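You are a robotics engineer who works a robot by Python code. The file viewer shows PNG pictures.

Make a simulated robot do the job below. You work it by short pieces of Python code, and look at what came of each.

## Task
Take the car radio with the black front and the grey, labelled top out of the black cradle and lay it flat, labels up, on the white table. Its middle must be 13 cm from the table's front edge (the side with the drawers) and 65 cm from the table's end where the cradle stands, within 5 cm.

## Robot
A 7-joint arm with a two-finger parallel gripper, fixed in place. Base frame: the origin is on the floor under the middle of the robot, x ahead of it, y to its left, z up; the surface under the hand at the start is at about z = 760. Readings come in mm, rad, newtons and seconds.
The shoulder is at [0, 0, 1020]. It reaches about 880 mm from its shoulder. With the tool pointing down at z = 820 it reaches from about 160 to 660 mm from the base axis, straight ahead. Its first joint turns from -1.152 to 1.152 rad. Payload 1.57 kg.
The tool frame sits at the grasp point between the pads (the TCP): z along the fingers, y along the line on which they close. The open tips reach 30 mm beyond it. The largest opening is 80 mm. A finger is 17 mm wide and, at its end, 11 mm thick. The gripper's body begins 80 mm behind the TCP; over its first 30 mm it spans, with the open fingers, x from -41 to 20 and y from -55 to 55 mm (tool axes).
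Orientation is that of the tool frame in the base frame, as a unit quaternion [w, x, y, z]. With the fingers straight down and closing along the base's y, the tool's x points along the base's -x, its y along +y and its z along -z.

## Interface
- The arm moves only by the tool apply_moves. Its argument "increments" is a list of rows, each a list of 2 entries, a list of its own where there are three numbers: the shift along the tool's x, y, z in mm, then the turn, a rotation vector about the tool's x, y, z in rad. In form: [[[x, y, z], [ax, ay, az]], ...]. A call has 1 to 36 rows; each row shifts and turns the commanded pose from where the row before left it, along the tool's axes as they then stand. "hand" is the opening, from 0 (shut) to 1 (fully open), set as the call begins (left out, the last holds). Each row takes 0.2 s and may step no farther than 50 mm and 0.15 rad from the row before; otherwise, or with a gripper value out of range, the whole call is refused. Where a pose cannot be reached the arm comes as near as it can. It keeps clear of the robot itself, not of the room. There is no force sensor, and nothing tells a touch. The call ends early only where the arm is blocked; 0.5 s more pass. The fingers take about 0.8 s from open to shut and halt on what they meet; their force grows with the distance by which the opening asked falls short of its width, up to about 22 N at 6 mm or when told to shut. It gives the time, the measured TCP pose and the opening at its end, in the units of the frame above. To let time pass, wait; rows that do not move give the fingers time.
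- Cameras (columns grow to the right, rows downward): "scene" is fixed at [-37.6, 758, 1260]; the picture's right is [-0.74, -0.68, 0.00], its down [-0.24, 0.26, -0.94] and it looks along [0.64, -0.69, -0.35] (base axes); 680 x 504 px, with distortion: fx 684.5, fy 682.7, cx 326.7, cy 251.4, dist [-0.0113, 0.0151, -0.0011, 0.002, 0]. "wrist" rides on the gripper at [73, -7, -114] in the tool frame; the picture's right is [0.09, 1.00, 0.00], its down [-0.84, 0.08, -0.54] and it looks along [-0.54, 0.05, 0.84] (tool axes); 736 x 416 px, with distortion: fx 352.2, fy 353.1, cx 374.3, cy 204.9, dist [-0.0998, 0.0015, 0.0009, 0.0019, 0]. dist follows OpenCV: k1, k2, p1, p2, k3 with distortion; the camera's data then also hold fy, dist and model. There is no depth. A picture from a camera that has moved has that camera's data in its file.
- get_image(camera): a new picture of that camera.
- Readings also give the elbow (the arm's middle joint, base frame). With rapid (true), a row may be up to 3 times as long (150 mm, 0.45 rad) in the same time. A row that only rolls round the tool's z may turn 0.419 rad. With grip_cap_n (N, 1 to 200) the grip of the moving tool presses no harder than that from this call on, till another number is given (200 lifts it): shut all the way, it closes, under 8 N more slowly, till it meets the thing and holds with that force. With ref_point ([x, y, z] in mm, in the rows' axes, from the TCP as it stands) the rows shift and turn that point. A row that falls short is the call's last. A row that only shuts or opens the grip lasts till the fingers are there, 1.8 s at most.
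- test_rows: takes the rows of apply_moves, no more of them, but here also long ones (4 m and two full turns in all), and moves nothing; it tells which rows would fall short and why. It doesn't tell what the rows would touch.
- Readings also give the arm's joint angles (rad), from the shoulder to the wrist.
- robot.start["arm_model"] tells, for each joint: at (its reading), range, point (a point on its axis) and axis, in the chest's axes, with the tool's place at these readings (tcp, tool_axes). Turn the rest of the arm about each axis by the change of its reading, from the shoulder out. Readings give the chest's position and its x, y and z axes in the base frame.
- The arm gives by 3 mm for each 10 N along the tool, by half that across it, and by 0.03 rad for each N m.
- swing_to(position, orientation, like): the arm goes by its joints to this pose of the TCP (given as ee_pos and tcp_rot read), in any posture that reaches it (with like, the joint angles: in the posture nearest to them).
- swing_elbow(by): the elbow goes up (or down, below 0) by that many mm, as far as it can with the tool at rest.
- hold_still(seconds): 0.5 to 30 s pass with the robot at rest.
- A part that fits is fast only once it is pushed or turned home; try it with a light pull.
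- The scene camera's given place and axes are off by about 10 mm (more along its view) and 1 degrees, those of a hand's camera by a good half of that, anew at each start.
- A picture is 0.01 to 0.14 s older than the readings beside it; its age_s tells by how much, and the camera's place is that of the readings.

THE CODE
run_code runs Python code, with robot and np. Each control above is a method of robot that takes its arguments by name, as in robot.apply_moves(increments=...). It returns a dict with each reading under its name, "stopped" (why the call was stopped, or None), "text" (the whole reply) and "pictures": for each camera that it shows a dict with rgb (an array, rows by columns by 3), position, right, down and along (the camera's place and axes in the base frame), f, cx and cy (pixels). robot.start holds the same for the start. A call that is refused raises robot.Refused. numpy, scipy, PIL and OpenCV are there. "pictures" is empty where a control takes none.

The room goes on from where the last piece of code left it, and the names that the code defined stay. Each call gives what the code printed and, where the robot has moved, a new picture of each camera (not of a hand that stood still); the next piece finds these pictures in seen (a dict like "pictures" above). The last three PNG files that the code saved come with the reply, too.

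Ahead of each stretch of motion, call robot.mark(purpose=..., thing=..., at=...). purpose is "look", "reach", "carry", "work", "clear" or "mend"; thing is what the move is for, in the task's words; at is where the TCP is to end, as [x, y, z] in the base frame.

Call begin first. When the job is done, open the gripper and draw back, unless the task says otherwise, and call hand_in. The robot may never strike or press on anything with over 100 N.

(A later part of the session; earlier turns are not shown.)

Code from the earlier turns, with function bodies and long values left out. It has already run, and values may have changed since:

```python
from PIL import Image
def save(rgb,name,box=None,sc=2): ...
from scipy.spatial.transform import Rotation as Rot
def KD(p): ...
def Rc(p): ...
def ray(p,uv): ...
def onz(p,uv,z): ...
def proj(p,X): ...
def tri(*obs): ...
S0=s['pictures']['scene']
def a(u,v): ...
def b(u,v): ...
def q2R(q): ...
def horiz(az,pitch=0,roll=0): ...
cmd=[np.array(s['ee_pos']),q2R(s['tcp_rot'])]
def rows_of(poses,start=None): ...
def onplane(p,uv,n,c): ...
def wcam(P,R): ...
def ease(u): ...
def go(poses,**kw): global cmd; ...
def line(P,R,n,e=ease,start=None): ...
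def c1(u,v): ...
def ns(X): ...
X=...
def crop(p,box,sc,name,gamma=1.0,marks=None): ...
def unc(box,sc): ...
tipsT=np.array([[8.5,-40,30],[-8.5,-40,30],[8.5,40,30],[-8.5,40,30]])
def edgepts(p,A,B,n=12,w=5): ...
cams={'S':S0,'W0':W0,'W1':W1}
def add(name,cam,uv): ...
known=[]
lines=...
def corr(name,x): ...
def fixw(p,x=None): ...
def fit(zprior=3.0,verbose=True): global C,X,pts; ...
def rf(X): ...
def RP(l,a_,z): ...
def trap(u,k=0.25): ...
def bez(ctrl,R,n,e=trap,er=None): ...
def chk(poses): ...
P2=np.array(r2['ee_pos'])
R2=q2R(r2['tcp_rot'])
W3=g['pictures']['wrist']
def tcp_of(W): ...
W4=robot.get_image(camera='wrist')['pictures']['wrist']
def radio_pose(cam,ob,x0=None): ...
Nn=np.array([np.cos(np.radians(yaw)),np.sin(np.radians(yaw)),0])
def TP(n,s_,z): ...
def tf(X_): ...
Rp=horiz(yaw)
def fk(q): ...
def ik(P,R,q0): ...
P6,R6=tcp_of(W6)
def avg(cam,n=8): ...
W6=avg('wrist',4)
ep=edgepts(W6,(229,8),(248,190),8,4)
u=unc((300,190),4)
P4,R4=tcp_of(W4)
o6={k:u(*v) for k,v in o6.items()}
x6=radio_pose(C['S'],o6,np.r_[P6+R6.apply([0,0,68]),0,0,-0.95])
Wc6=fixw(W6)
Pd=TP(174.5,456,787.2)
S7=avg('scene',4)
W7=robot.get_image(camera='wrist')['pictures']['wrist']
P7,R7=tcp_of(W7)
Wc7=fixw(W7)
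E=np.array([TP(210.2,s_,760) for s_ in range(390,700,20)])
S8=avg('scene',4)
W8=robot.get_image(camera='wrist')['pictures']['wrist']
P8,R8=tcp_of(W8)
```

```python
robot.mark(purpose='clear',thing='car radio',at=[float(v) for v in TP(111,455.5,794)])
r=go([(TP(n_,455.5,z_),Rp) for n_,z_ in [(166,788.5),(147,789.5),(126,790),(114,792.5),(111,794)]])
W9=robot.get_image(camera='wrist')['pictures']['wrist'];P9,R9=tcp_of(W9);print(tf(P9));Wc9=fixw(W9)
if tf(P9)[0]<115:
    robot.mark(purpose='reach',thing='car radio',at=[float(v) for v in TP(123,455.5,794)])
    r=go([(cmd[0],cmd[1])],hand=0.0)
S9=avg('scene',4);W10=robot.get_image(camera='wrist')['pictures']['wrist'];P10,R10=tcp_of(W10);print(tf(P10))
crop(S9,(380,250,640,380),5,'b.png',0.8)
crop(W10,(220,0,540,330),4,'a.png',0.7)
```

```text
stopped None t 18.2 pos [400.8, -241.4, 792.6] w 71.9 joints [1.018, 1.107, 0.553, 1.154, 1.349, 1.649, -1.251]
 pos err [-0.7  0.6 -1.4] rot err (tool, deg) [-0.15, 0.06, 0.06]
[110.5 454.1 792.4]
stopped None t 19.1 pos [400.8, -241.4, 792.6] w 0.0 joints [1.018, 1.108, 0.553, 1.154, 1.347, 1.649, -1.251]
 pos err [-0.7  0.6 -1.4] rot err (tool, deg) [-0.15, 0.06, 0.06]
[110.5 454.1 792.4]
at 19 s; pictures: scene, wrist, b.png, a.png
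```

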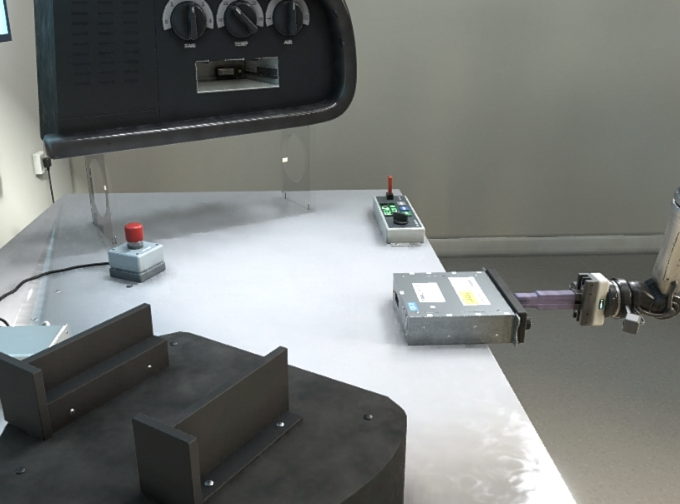

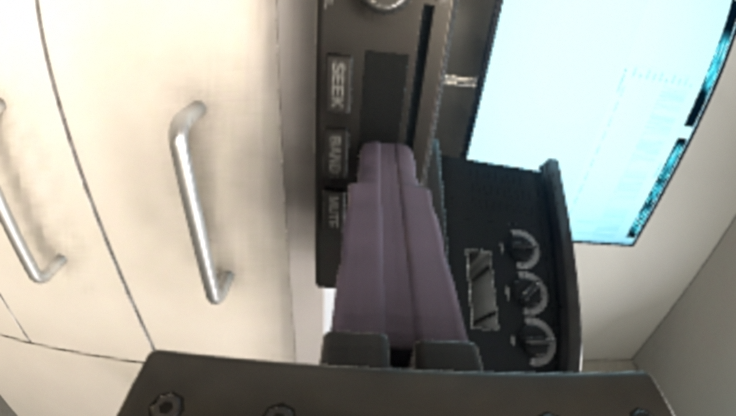

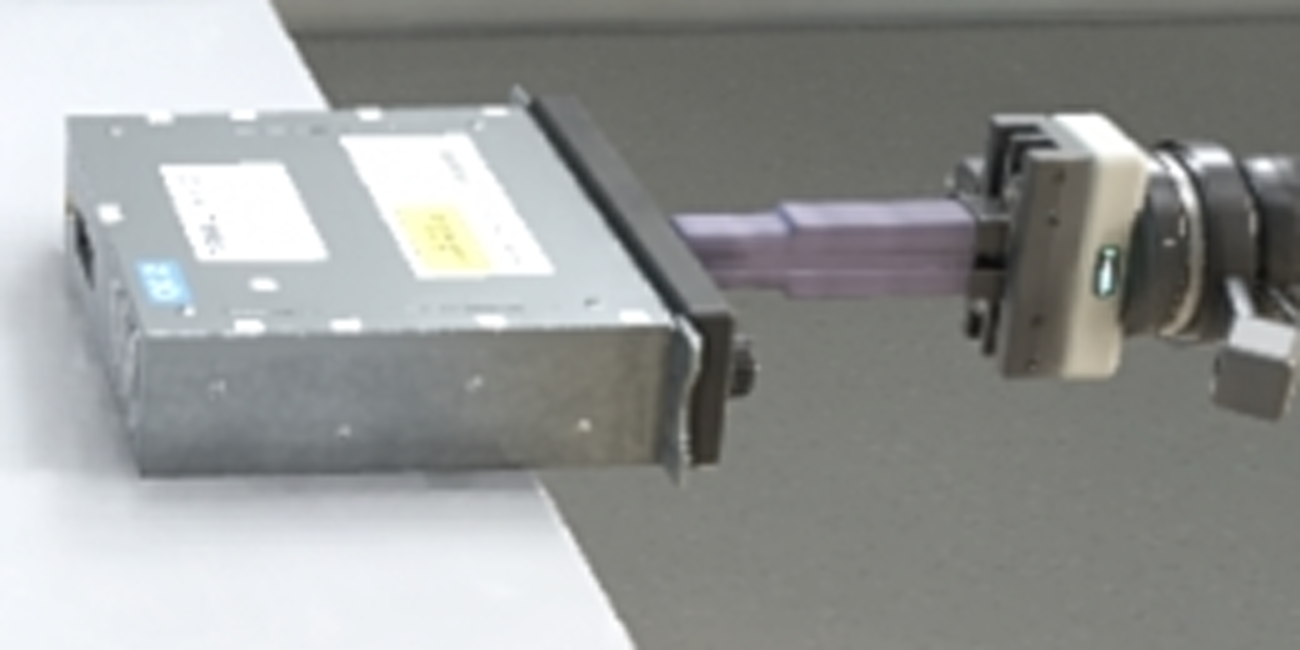

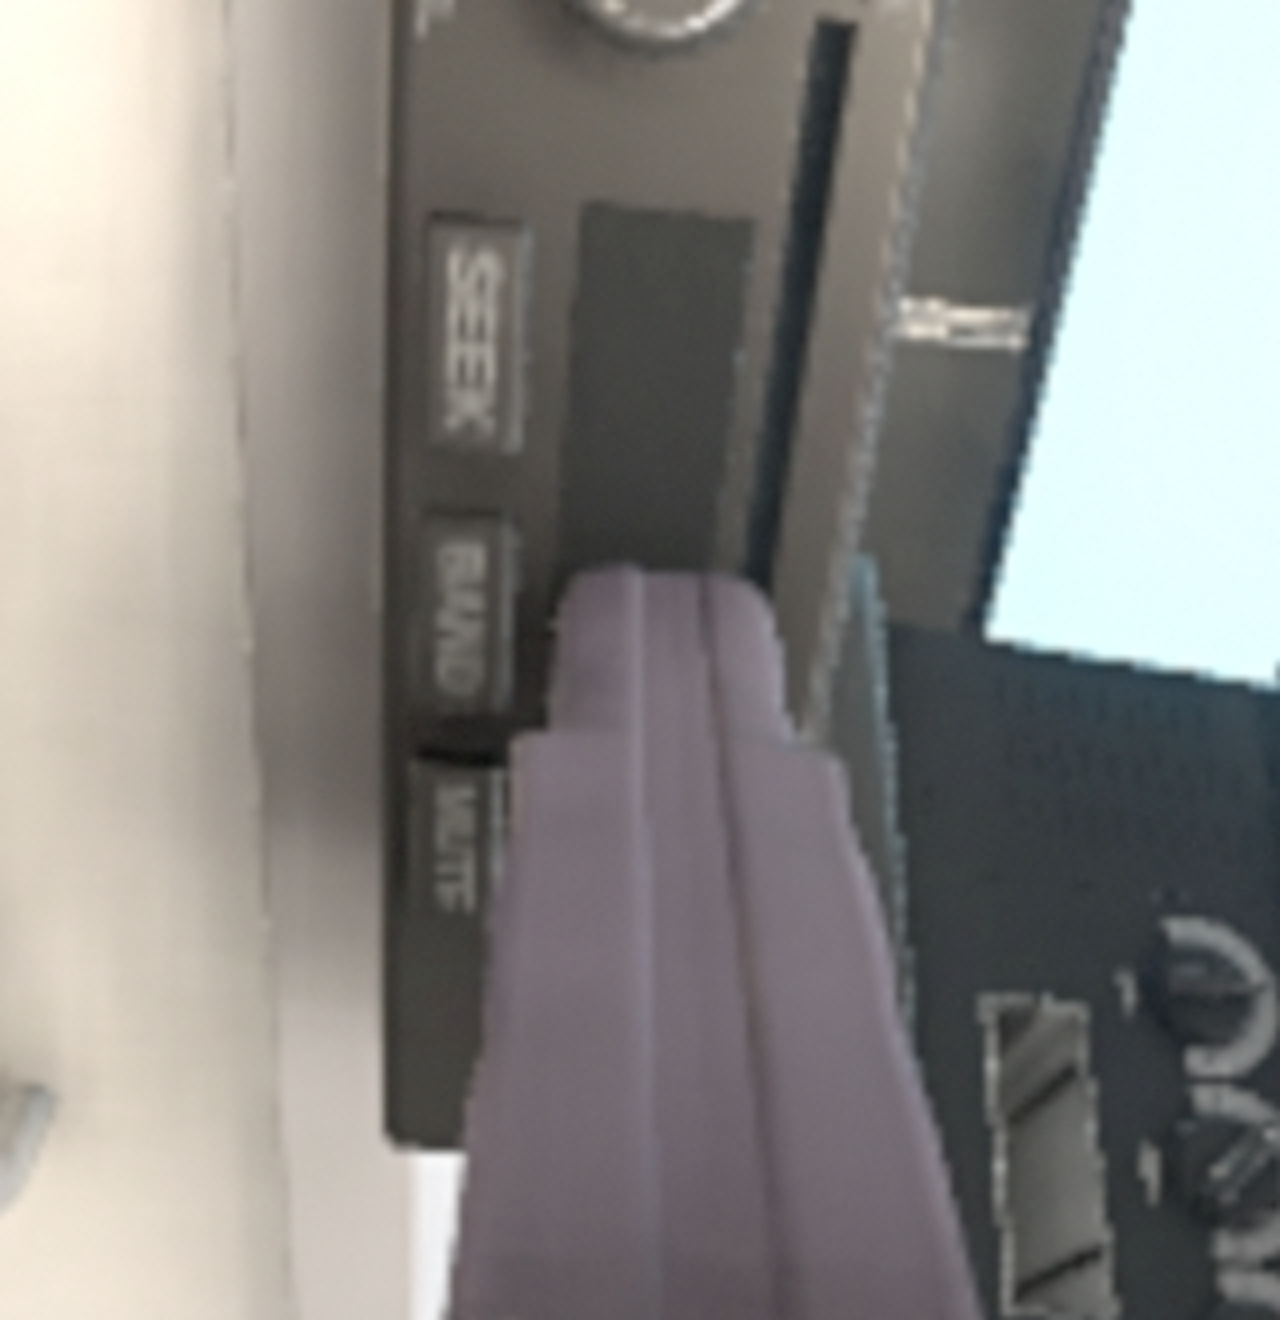

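```python
Pe=TP(221,455.5,794)
robot.mark(purpose='work',thing='car radio',at=[float(v) for v in Pe])
r=go(line(Pe,Rp,11,e=lambda u:trap(u,0.35)))
S11=avg('scene',4);W11=robot.get_image(camera='wrist')['pictures']['wrist'];P11,R11=tcp_of(W11);print(tf(P11))
crop(S11,(310,250,570,380),5,'b.png',0.9)
```

```text
stopped None t 21.6 pos [478.0, -163.2, 793.2] w 0.0 joints [0.782, 1.077, 0.586, 1.19, 1.573, 1.576, -1.283]
 pos err [-1.   0.7 -0.8] rot err (tool, deg) [-0.21, 0.06, -0.09]
[219.8 454.2 793.3]
at 22 s; pictures: scene, wrist, b.png
```

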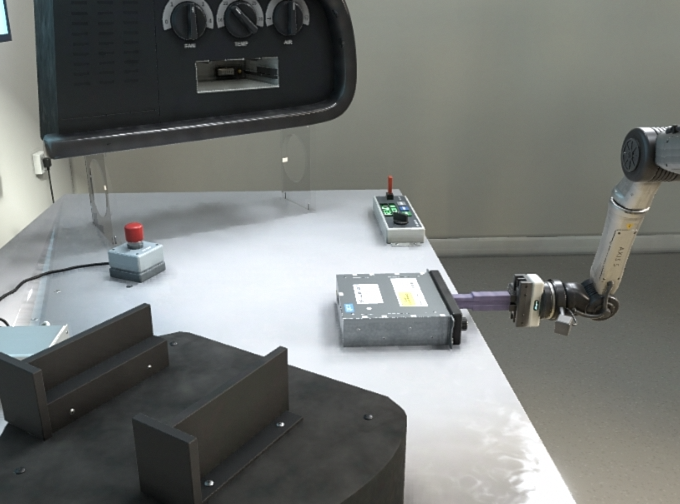

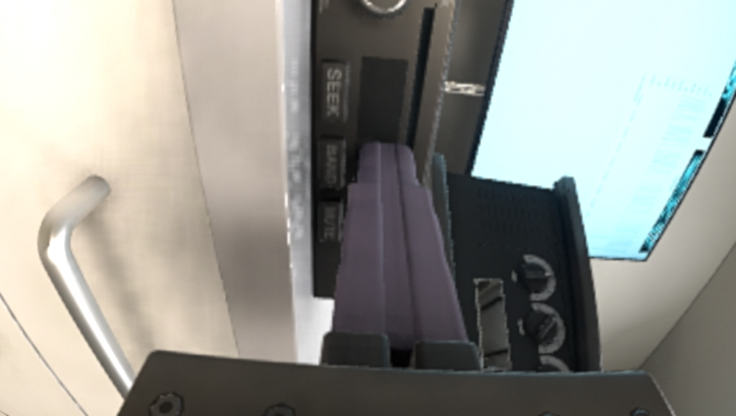

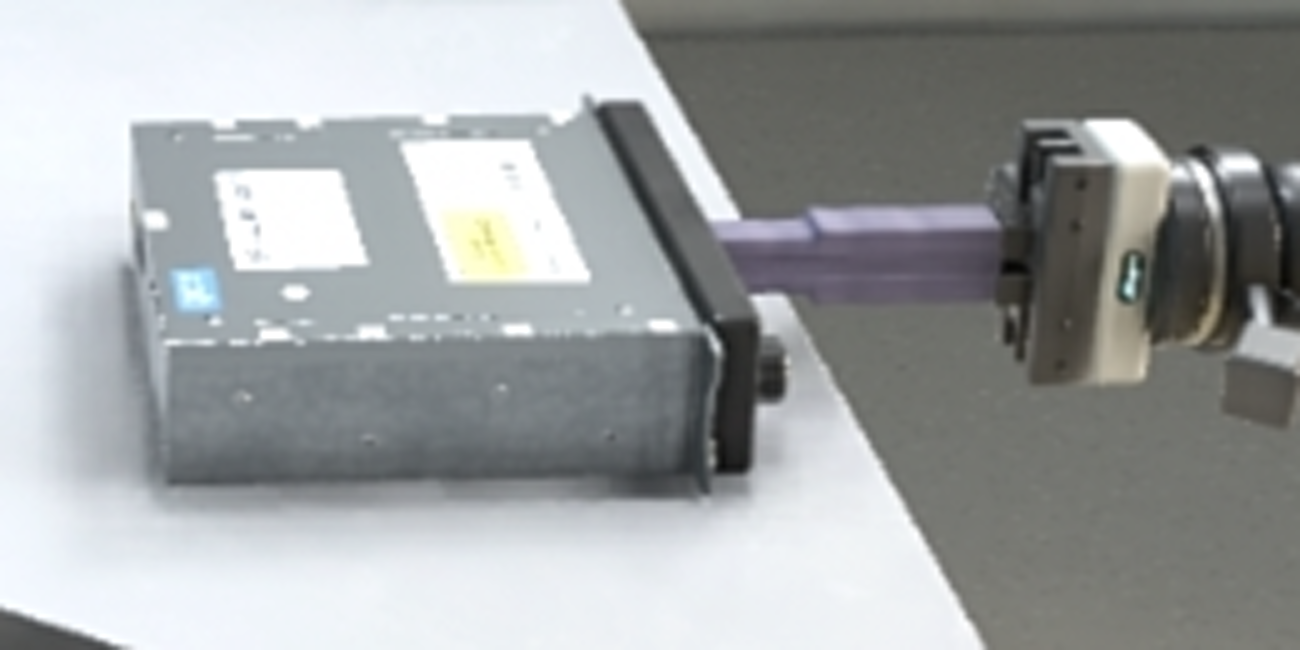

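```python
u=unc((310,250),5)
o11={'big FN':(591,281),'big RN':(451,282),'big RF':(402,142),'big FF':(528,140),'sm FN':(369,266),'sm RN':(235,269),'sm RF':(214,172),'sm FF':(338,169),'dot':(295,292),'rtab':(154,219),'tab1':(662,325),'tab2':(517,329),'tab3':(372,331),'tab4':(273,334),'corner RF':(131,124),'corner RN':(165,344)}
o11={k:u(*v) for k,v in o11.items()}
x11=radio_pose(C['S'],o11,np.r_[TP(340,455,785),0,0,-0.95]);print(tf(x11[:3]),Rot.from_rotvec(x11[3:]).as_euler('ZYX',degrees=True))
th=np.radians(X[13]);n_=np.array([np.cos(th),np.sin(th),0]);s_=np.array([n_[1],-n_[0],0])
print('scene: from front',x11[:3]@n_-X[14],'from end',x11[:3]@s_-X[17])
c=P11+R11.apply([0,0,30+90.5]);print('hand: from front',c@n_-X[14],'from end',c@s_-X[17])
```

```text
rms 0.23039905721467802
[343.9 451.5 786.9] [-54.6   0.3  -0.1]
scene: from front 133.71387735835512 from end 647.401743055463
hand: from front 130.14710230526666 from end 650.1065714334717
at 22 s; pictures: none, as the robot has not moved
```

```python
Pf=TP(150,440,915)
robot.mark(purpose='clear',thing='car radio',at=[float(v) for v in Pf])
r=go([(TP(213,455.5,795),Rp),(TP(196,455,805),Rp),(TP(180,453,828),Rp)])
r=go([(TP(167,448,860),Rp),(TP(157,444,890),Rp),(TP(152,441,908),Rp),(Pf,Rp)],hand=1.0)
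S12=avg('scene',4)
crop(S12,(310,250,570,380),5,'b.png',0.9,marks=list(o11.values()))
print(robot.get_image(camera='wrist')['text'])
Image.fromarray(np.hstack([S0['rgb'],S12['rgb']])).save('a.png')
```

```text
stopped None t 22.6 pos [448.6, -189.7, 825.7] w 0.0 joints [0.871, 0.979, 0.597, 1.26, 1.487, 1.599, -1.267]
 pos err [ 0.2  1.6 -2.3] rot err (tool, deg) [-0.07, -0.12, 0.03]
stopped None t 23.9 pos [416.2, -202.5, 913.0] w 80.0 joints [0.941, 0.737, 0.599, 1.424, 1.421, 1.632, -1.194]
 pos err [-1.8  0.9 -2. ] rot err (tool, deg) [-0.12, 0.13, 0.14]
taken
at 24 s; pictures: scene, wrist, b.png, a.png
```

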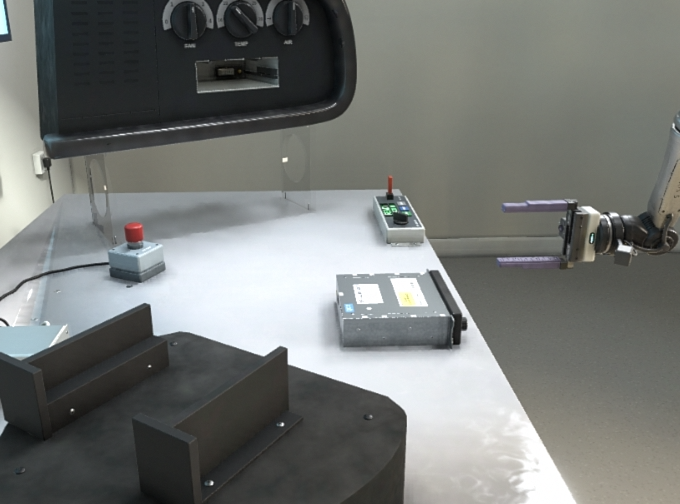

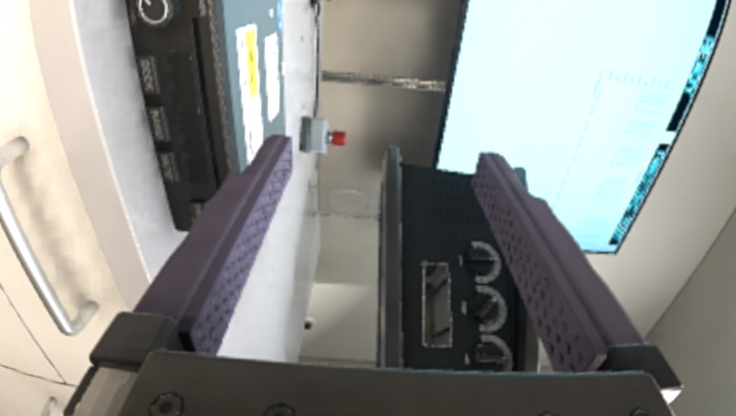

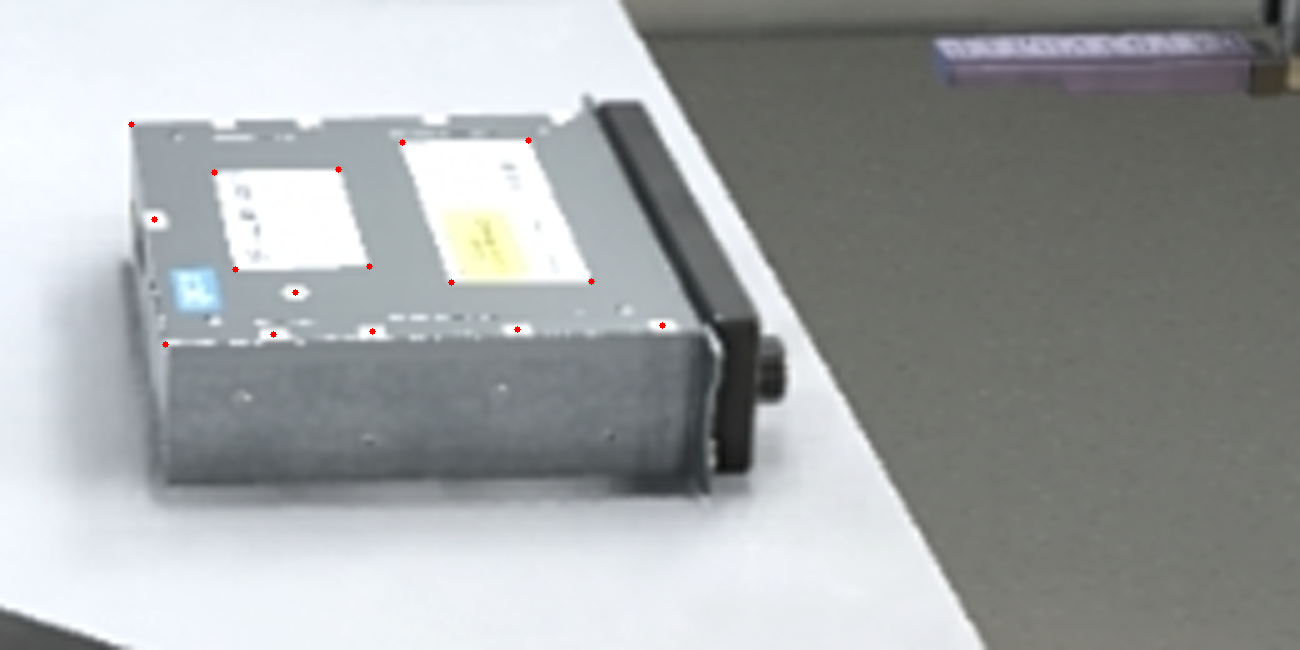

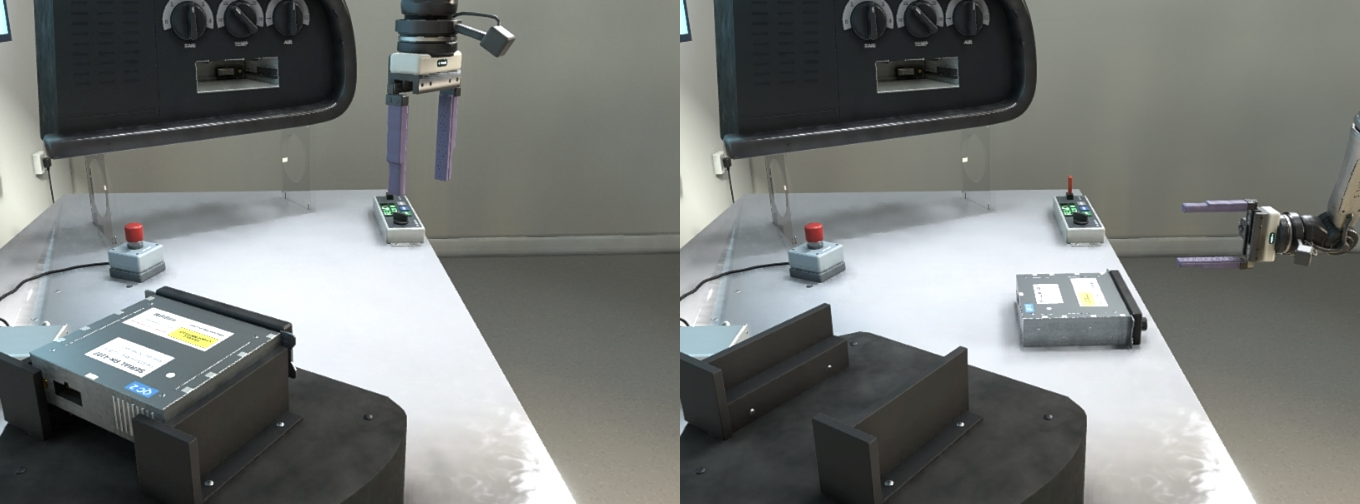

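Request:
hand_in()

```text
Handed in.
```

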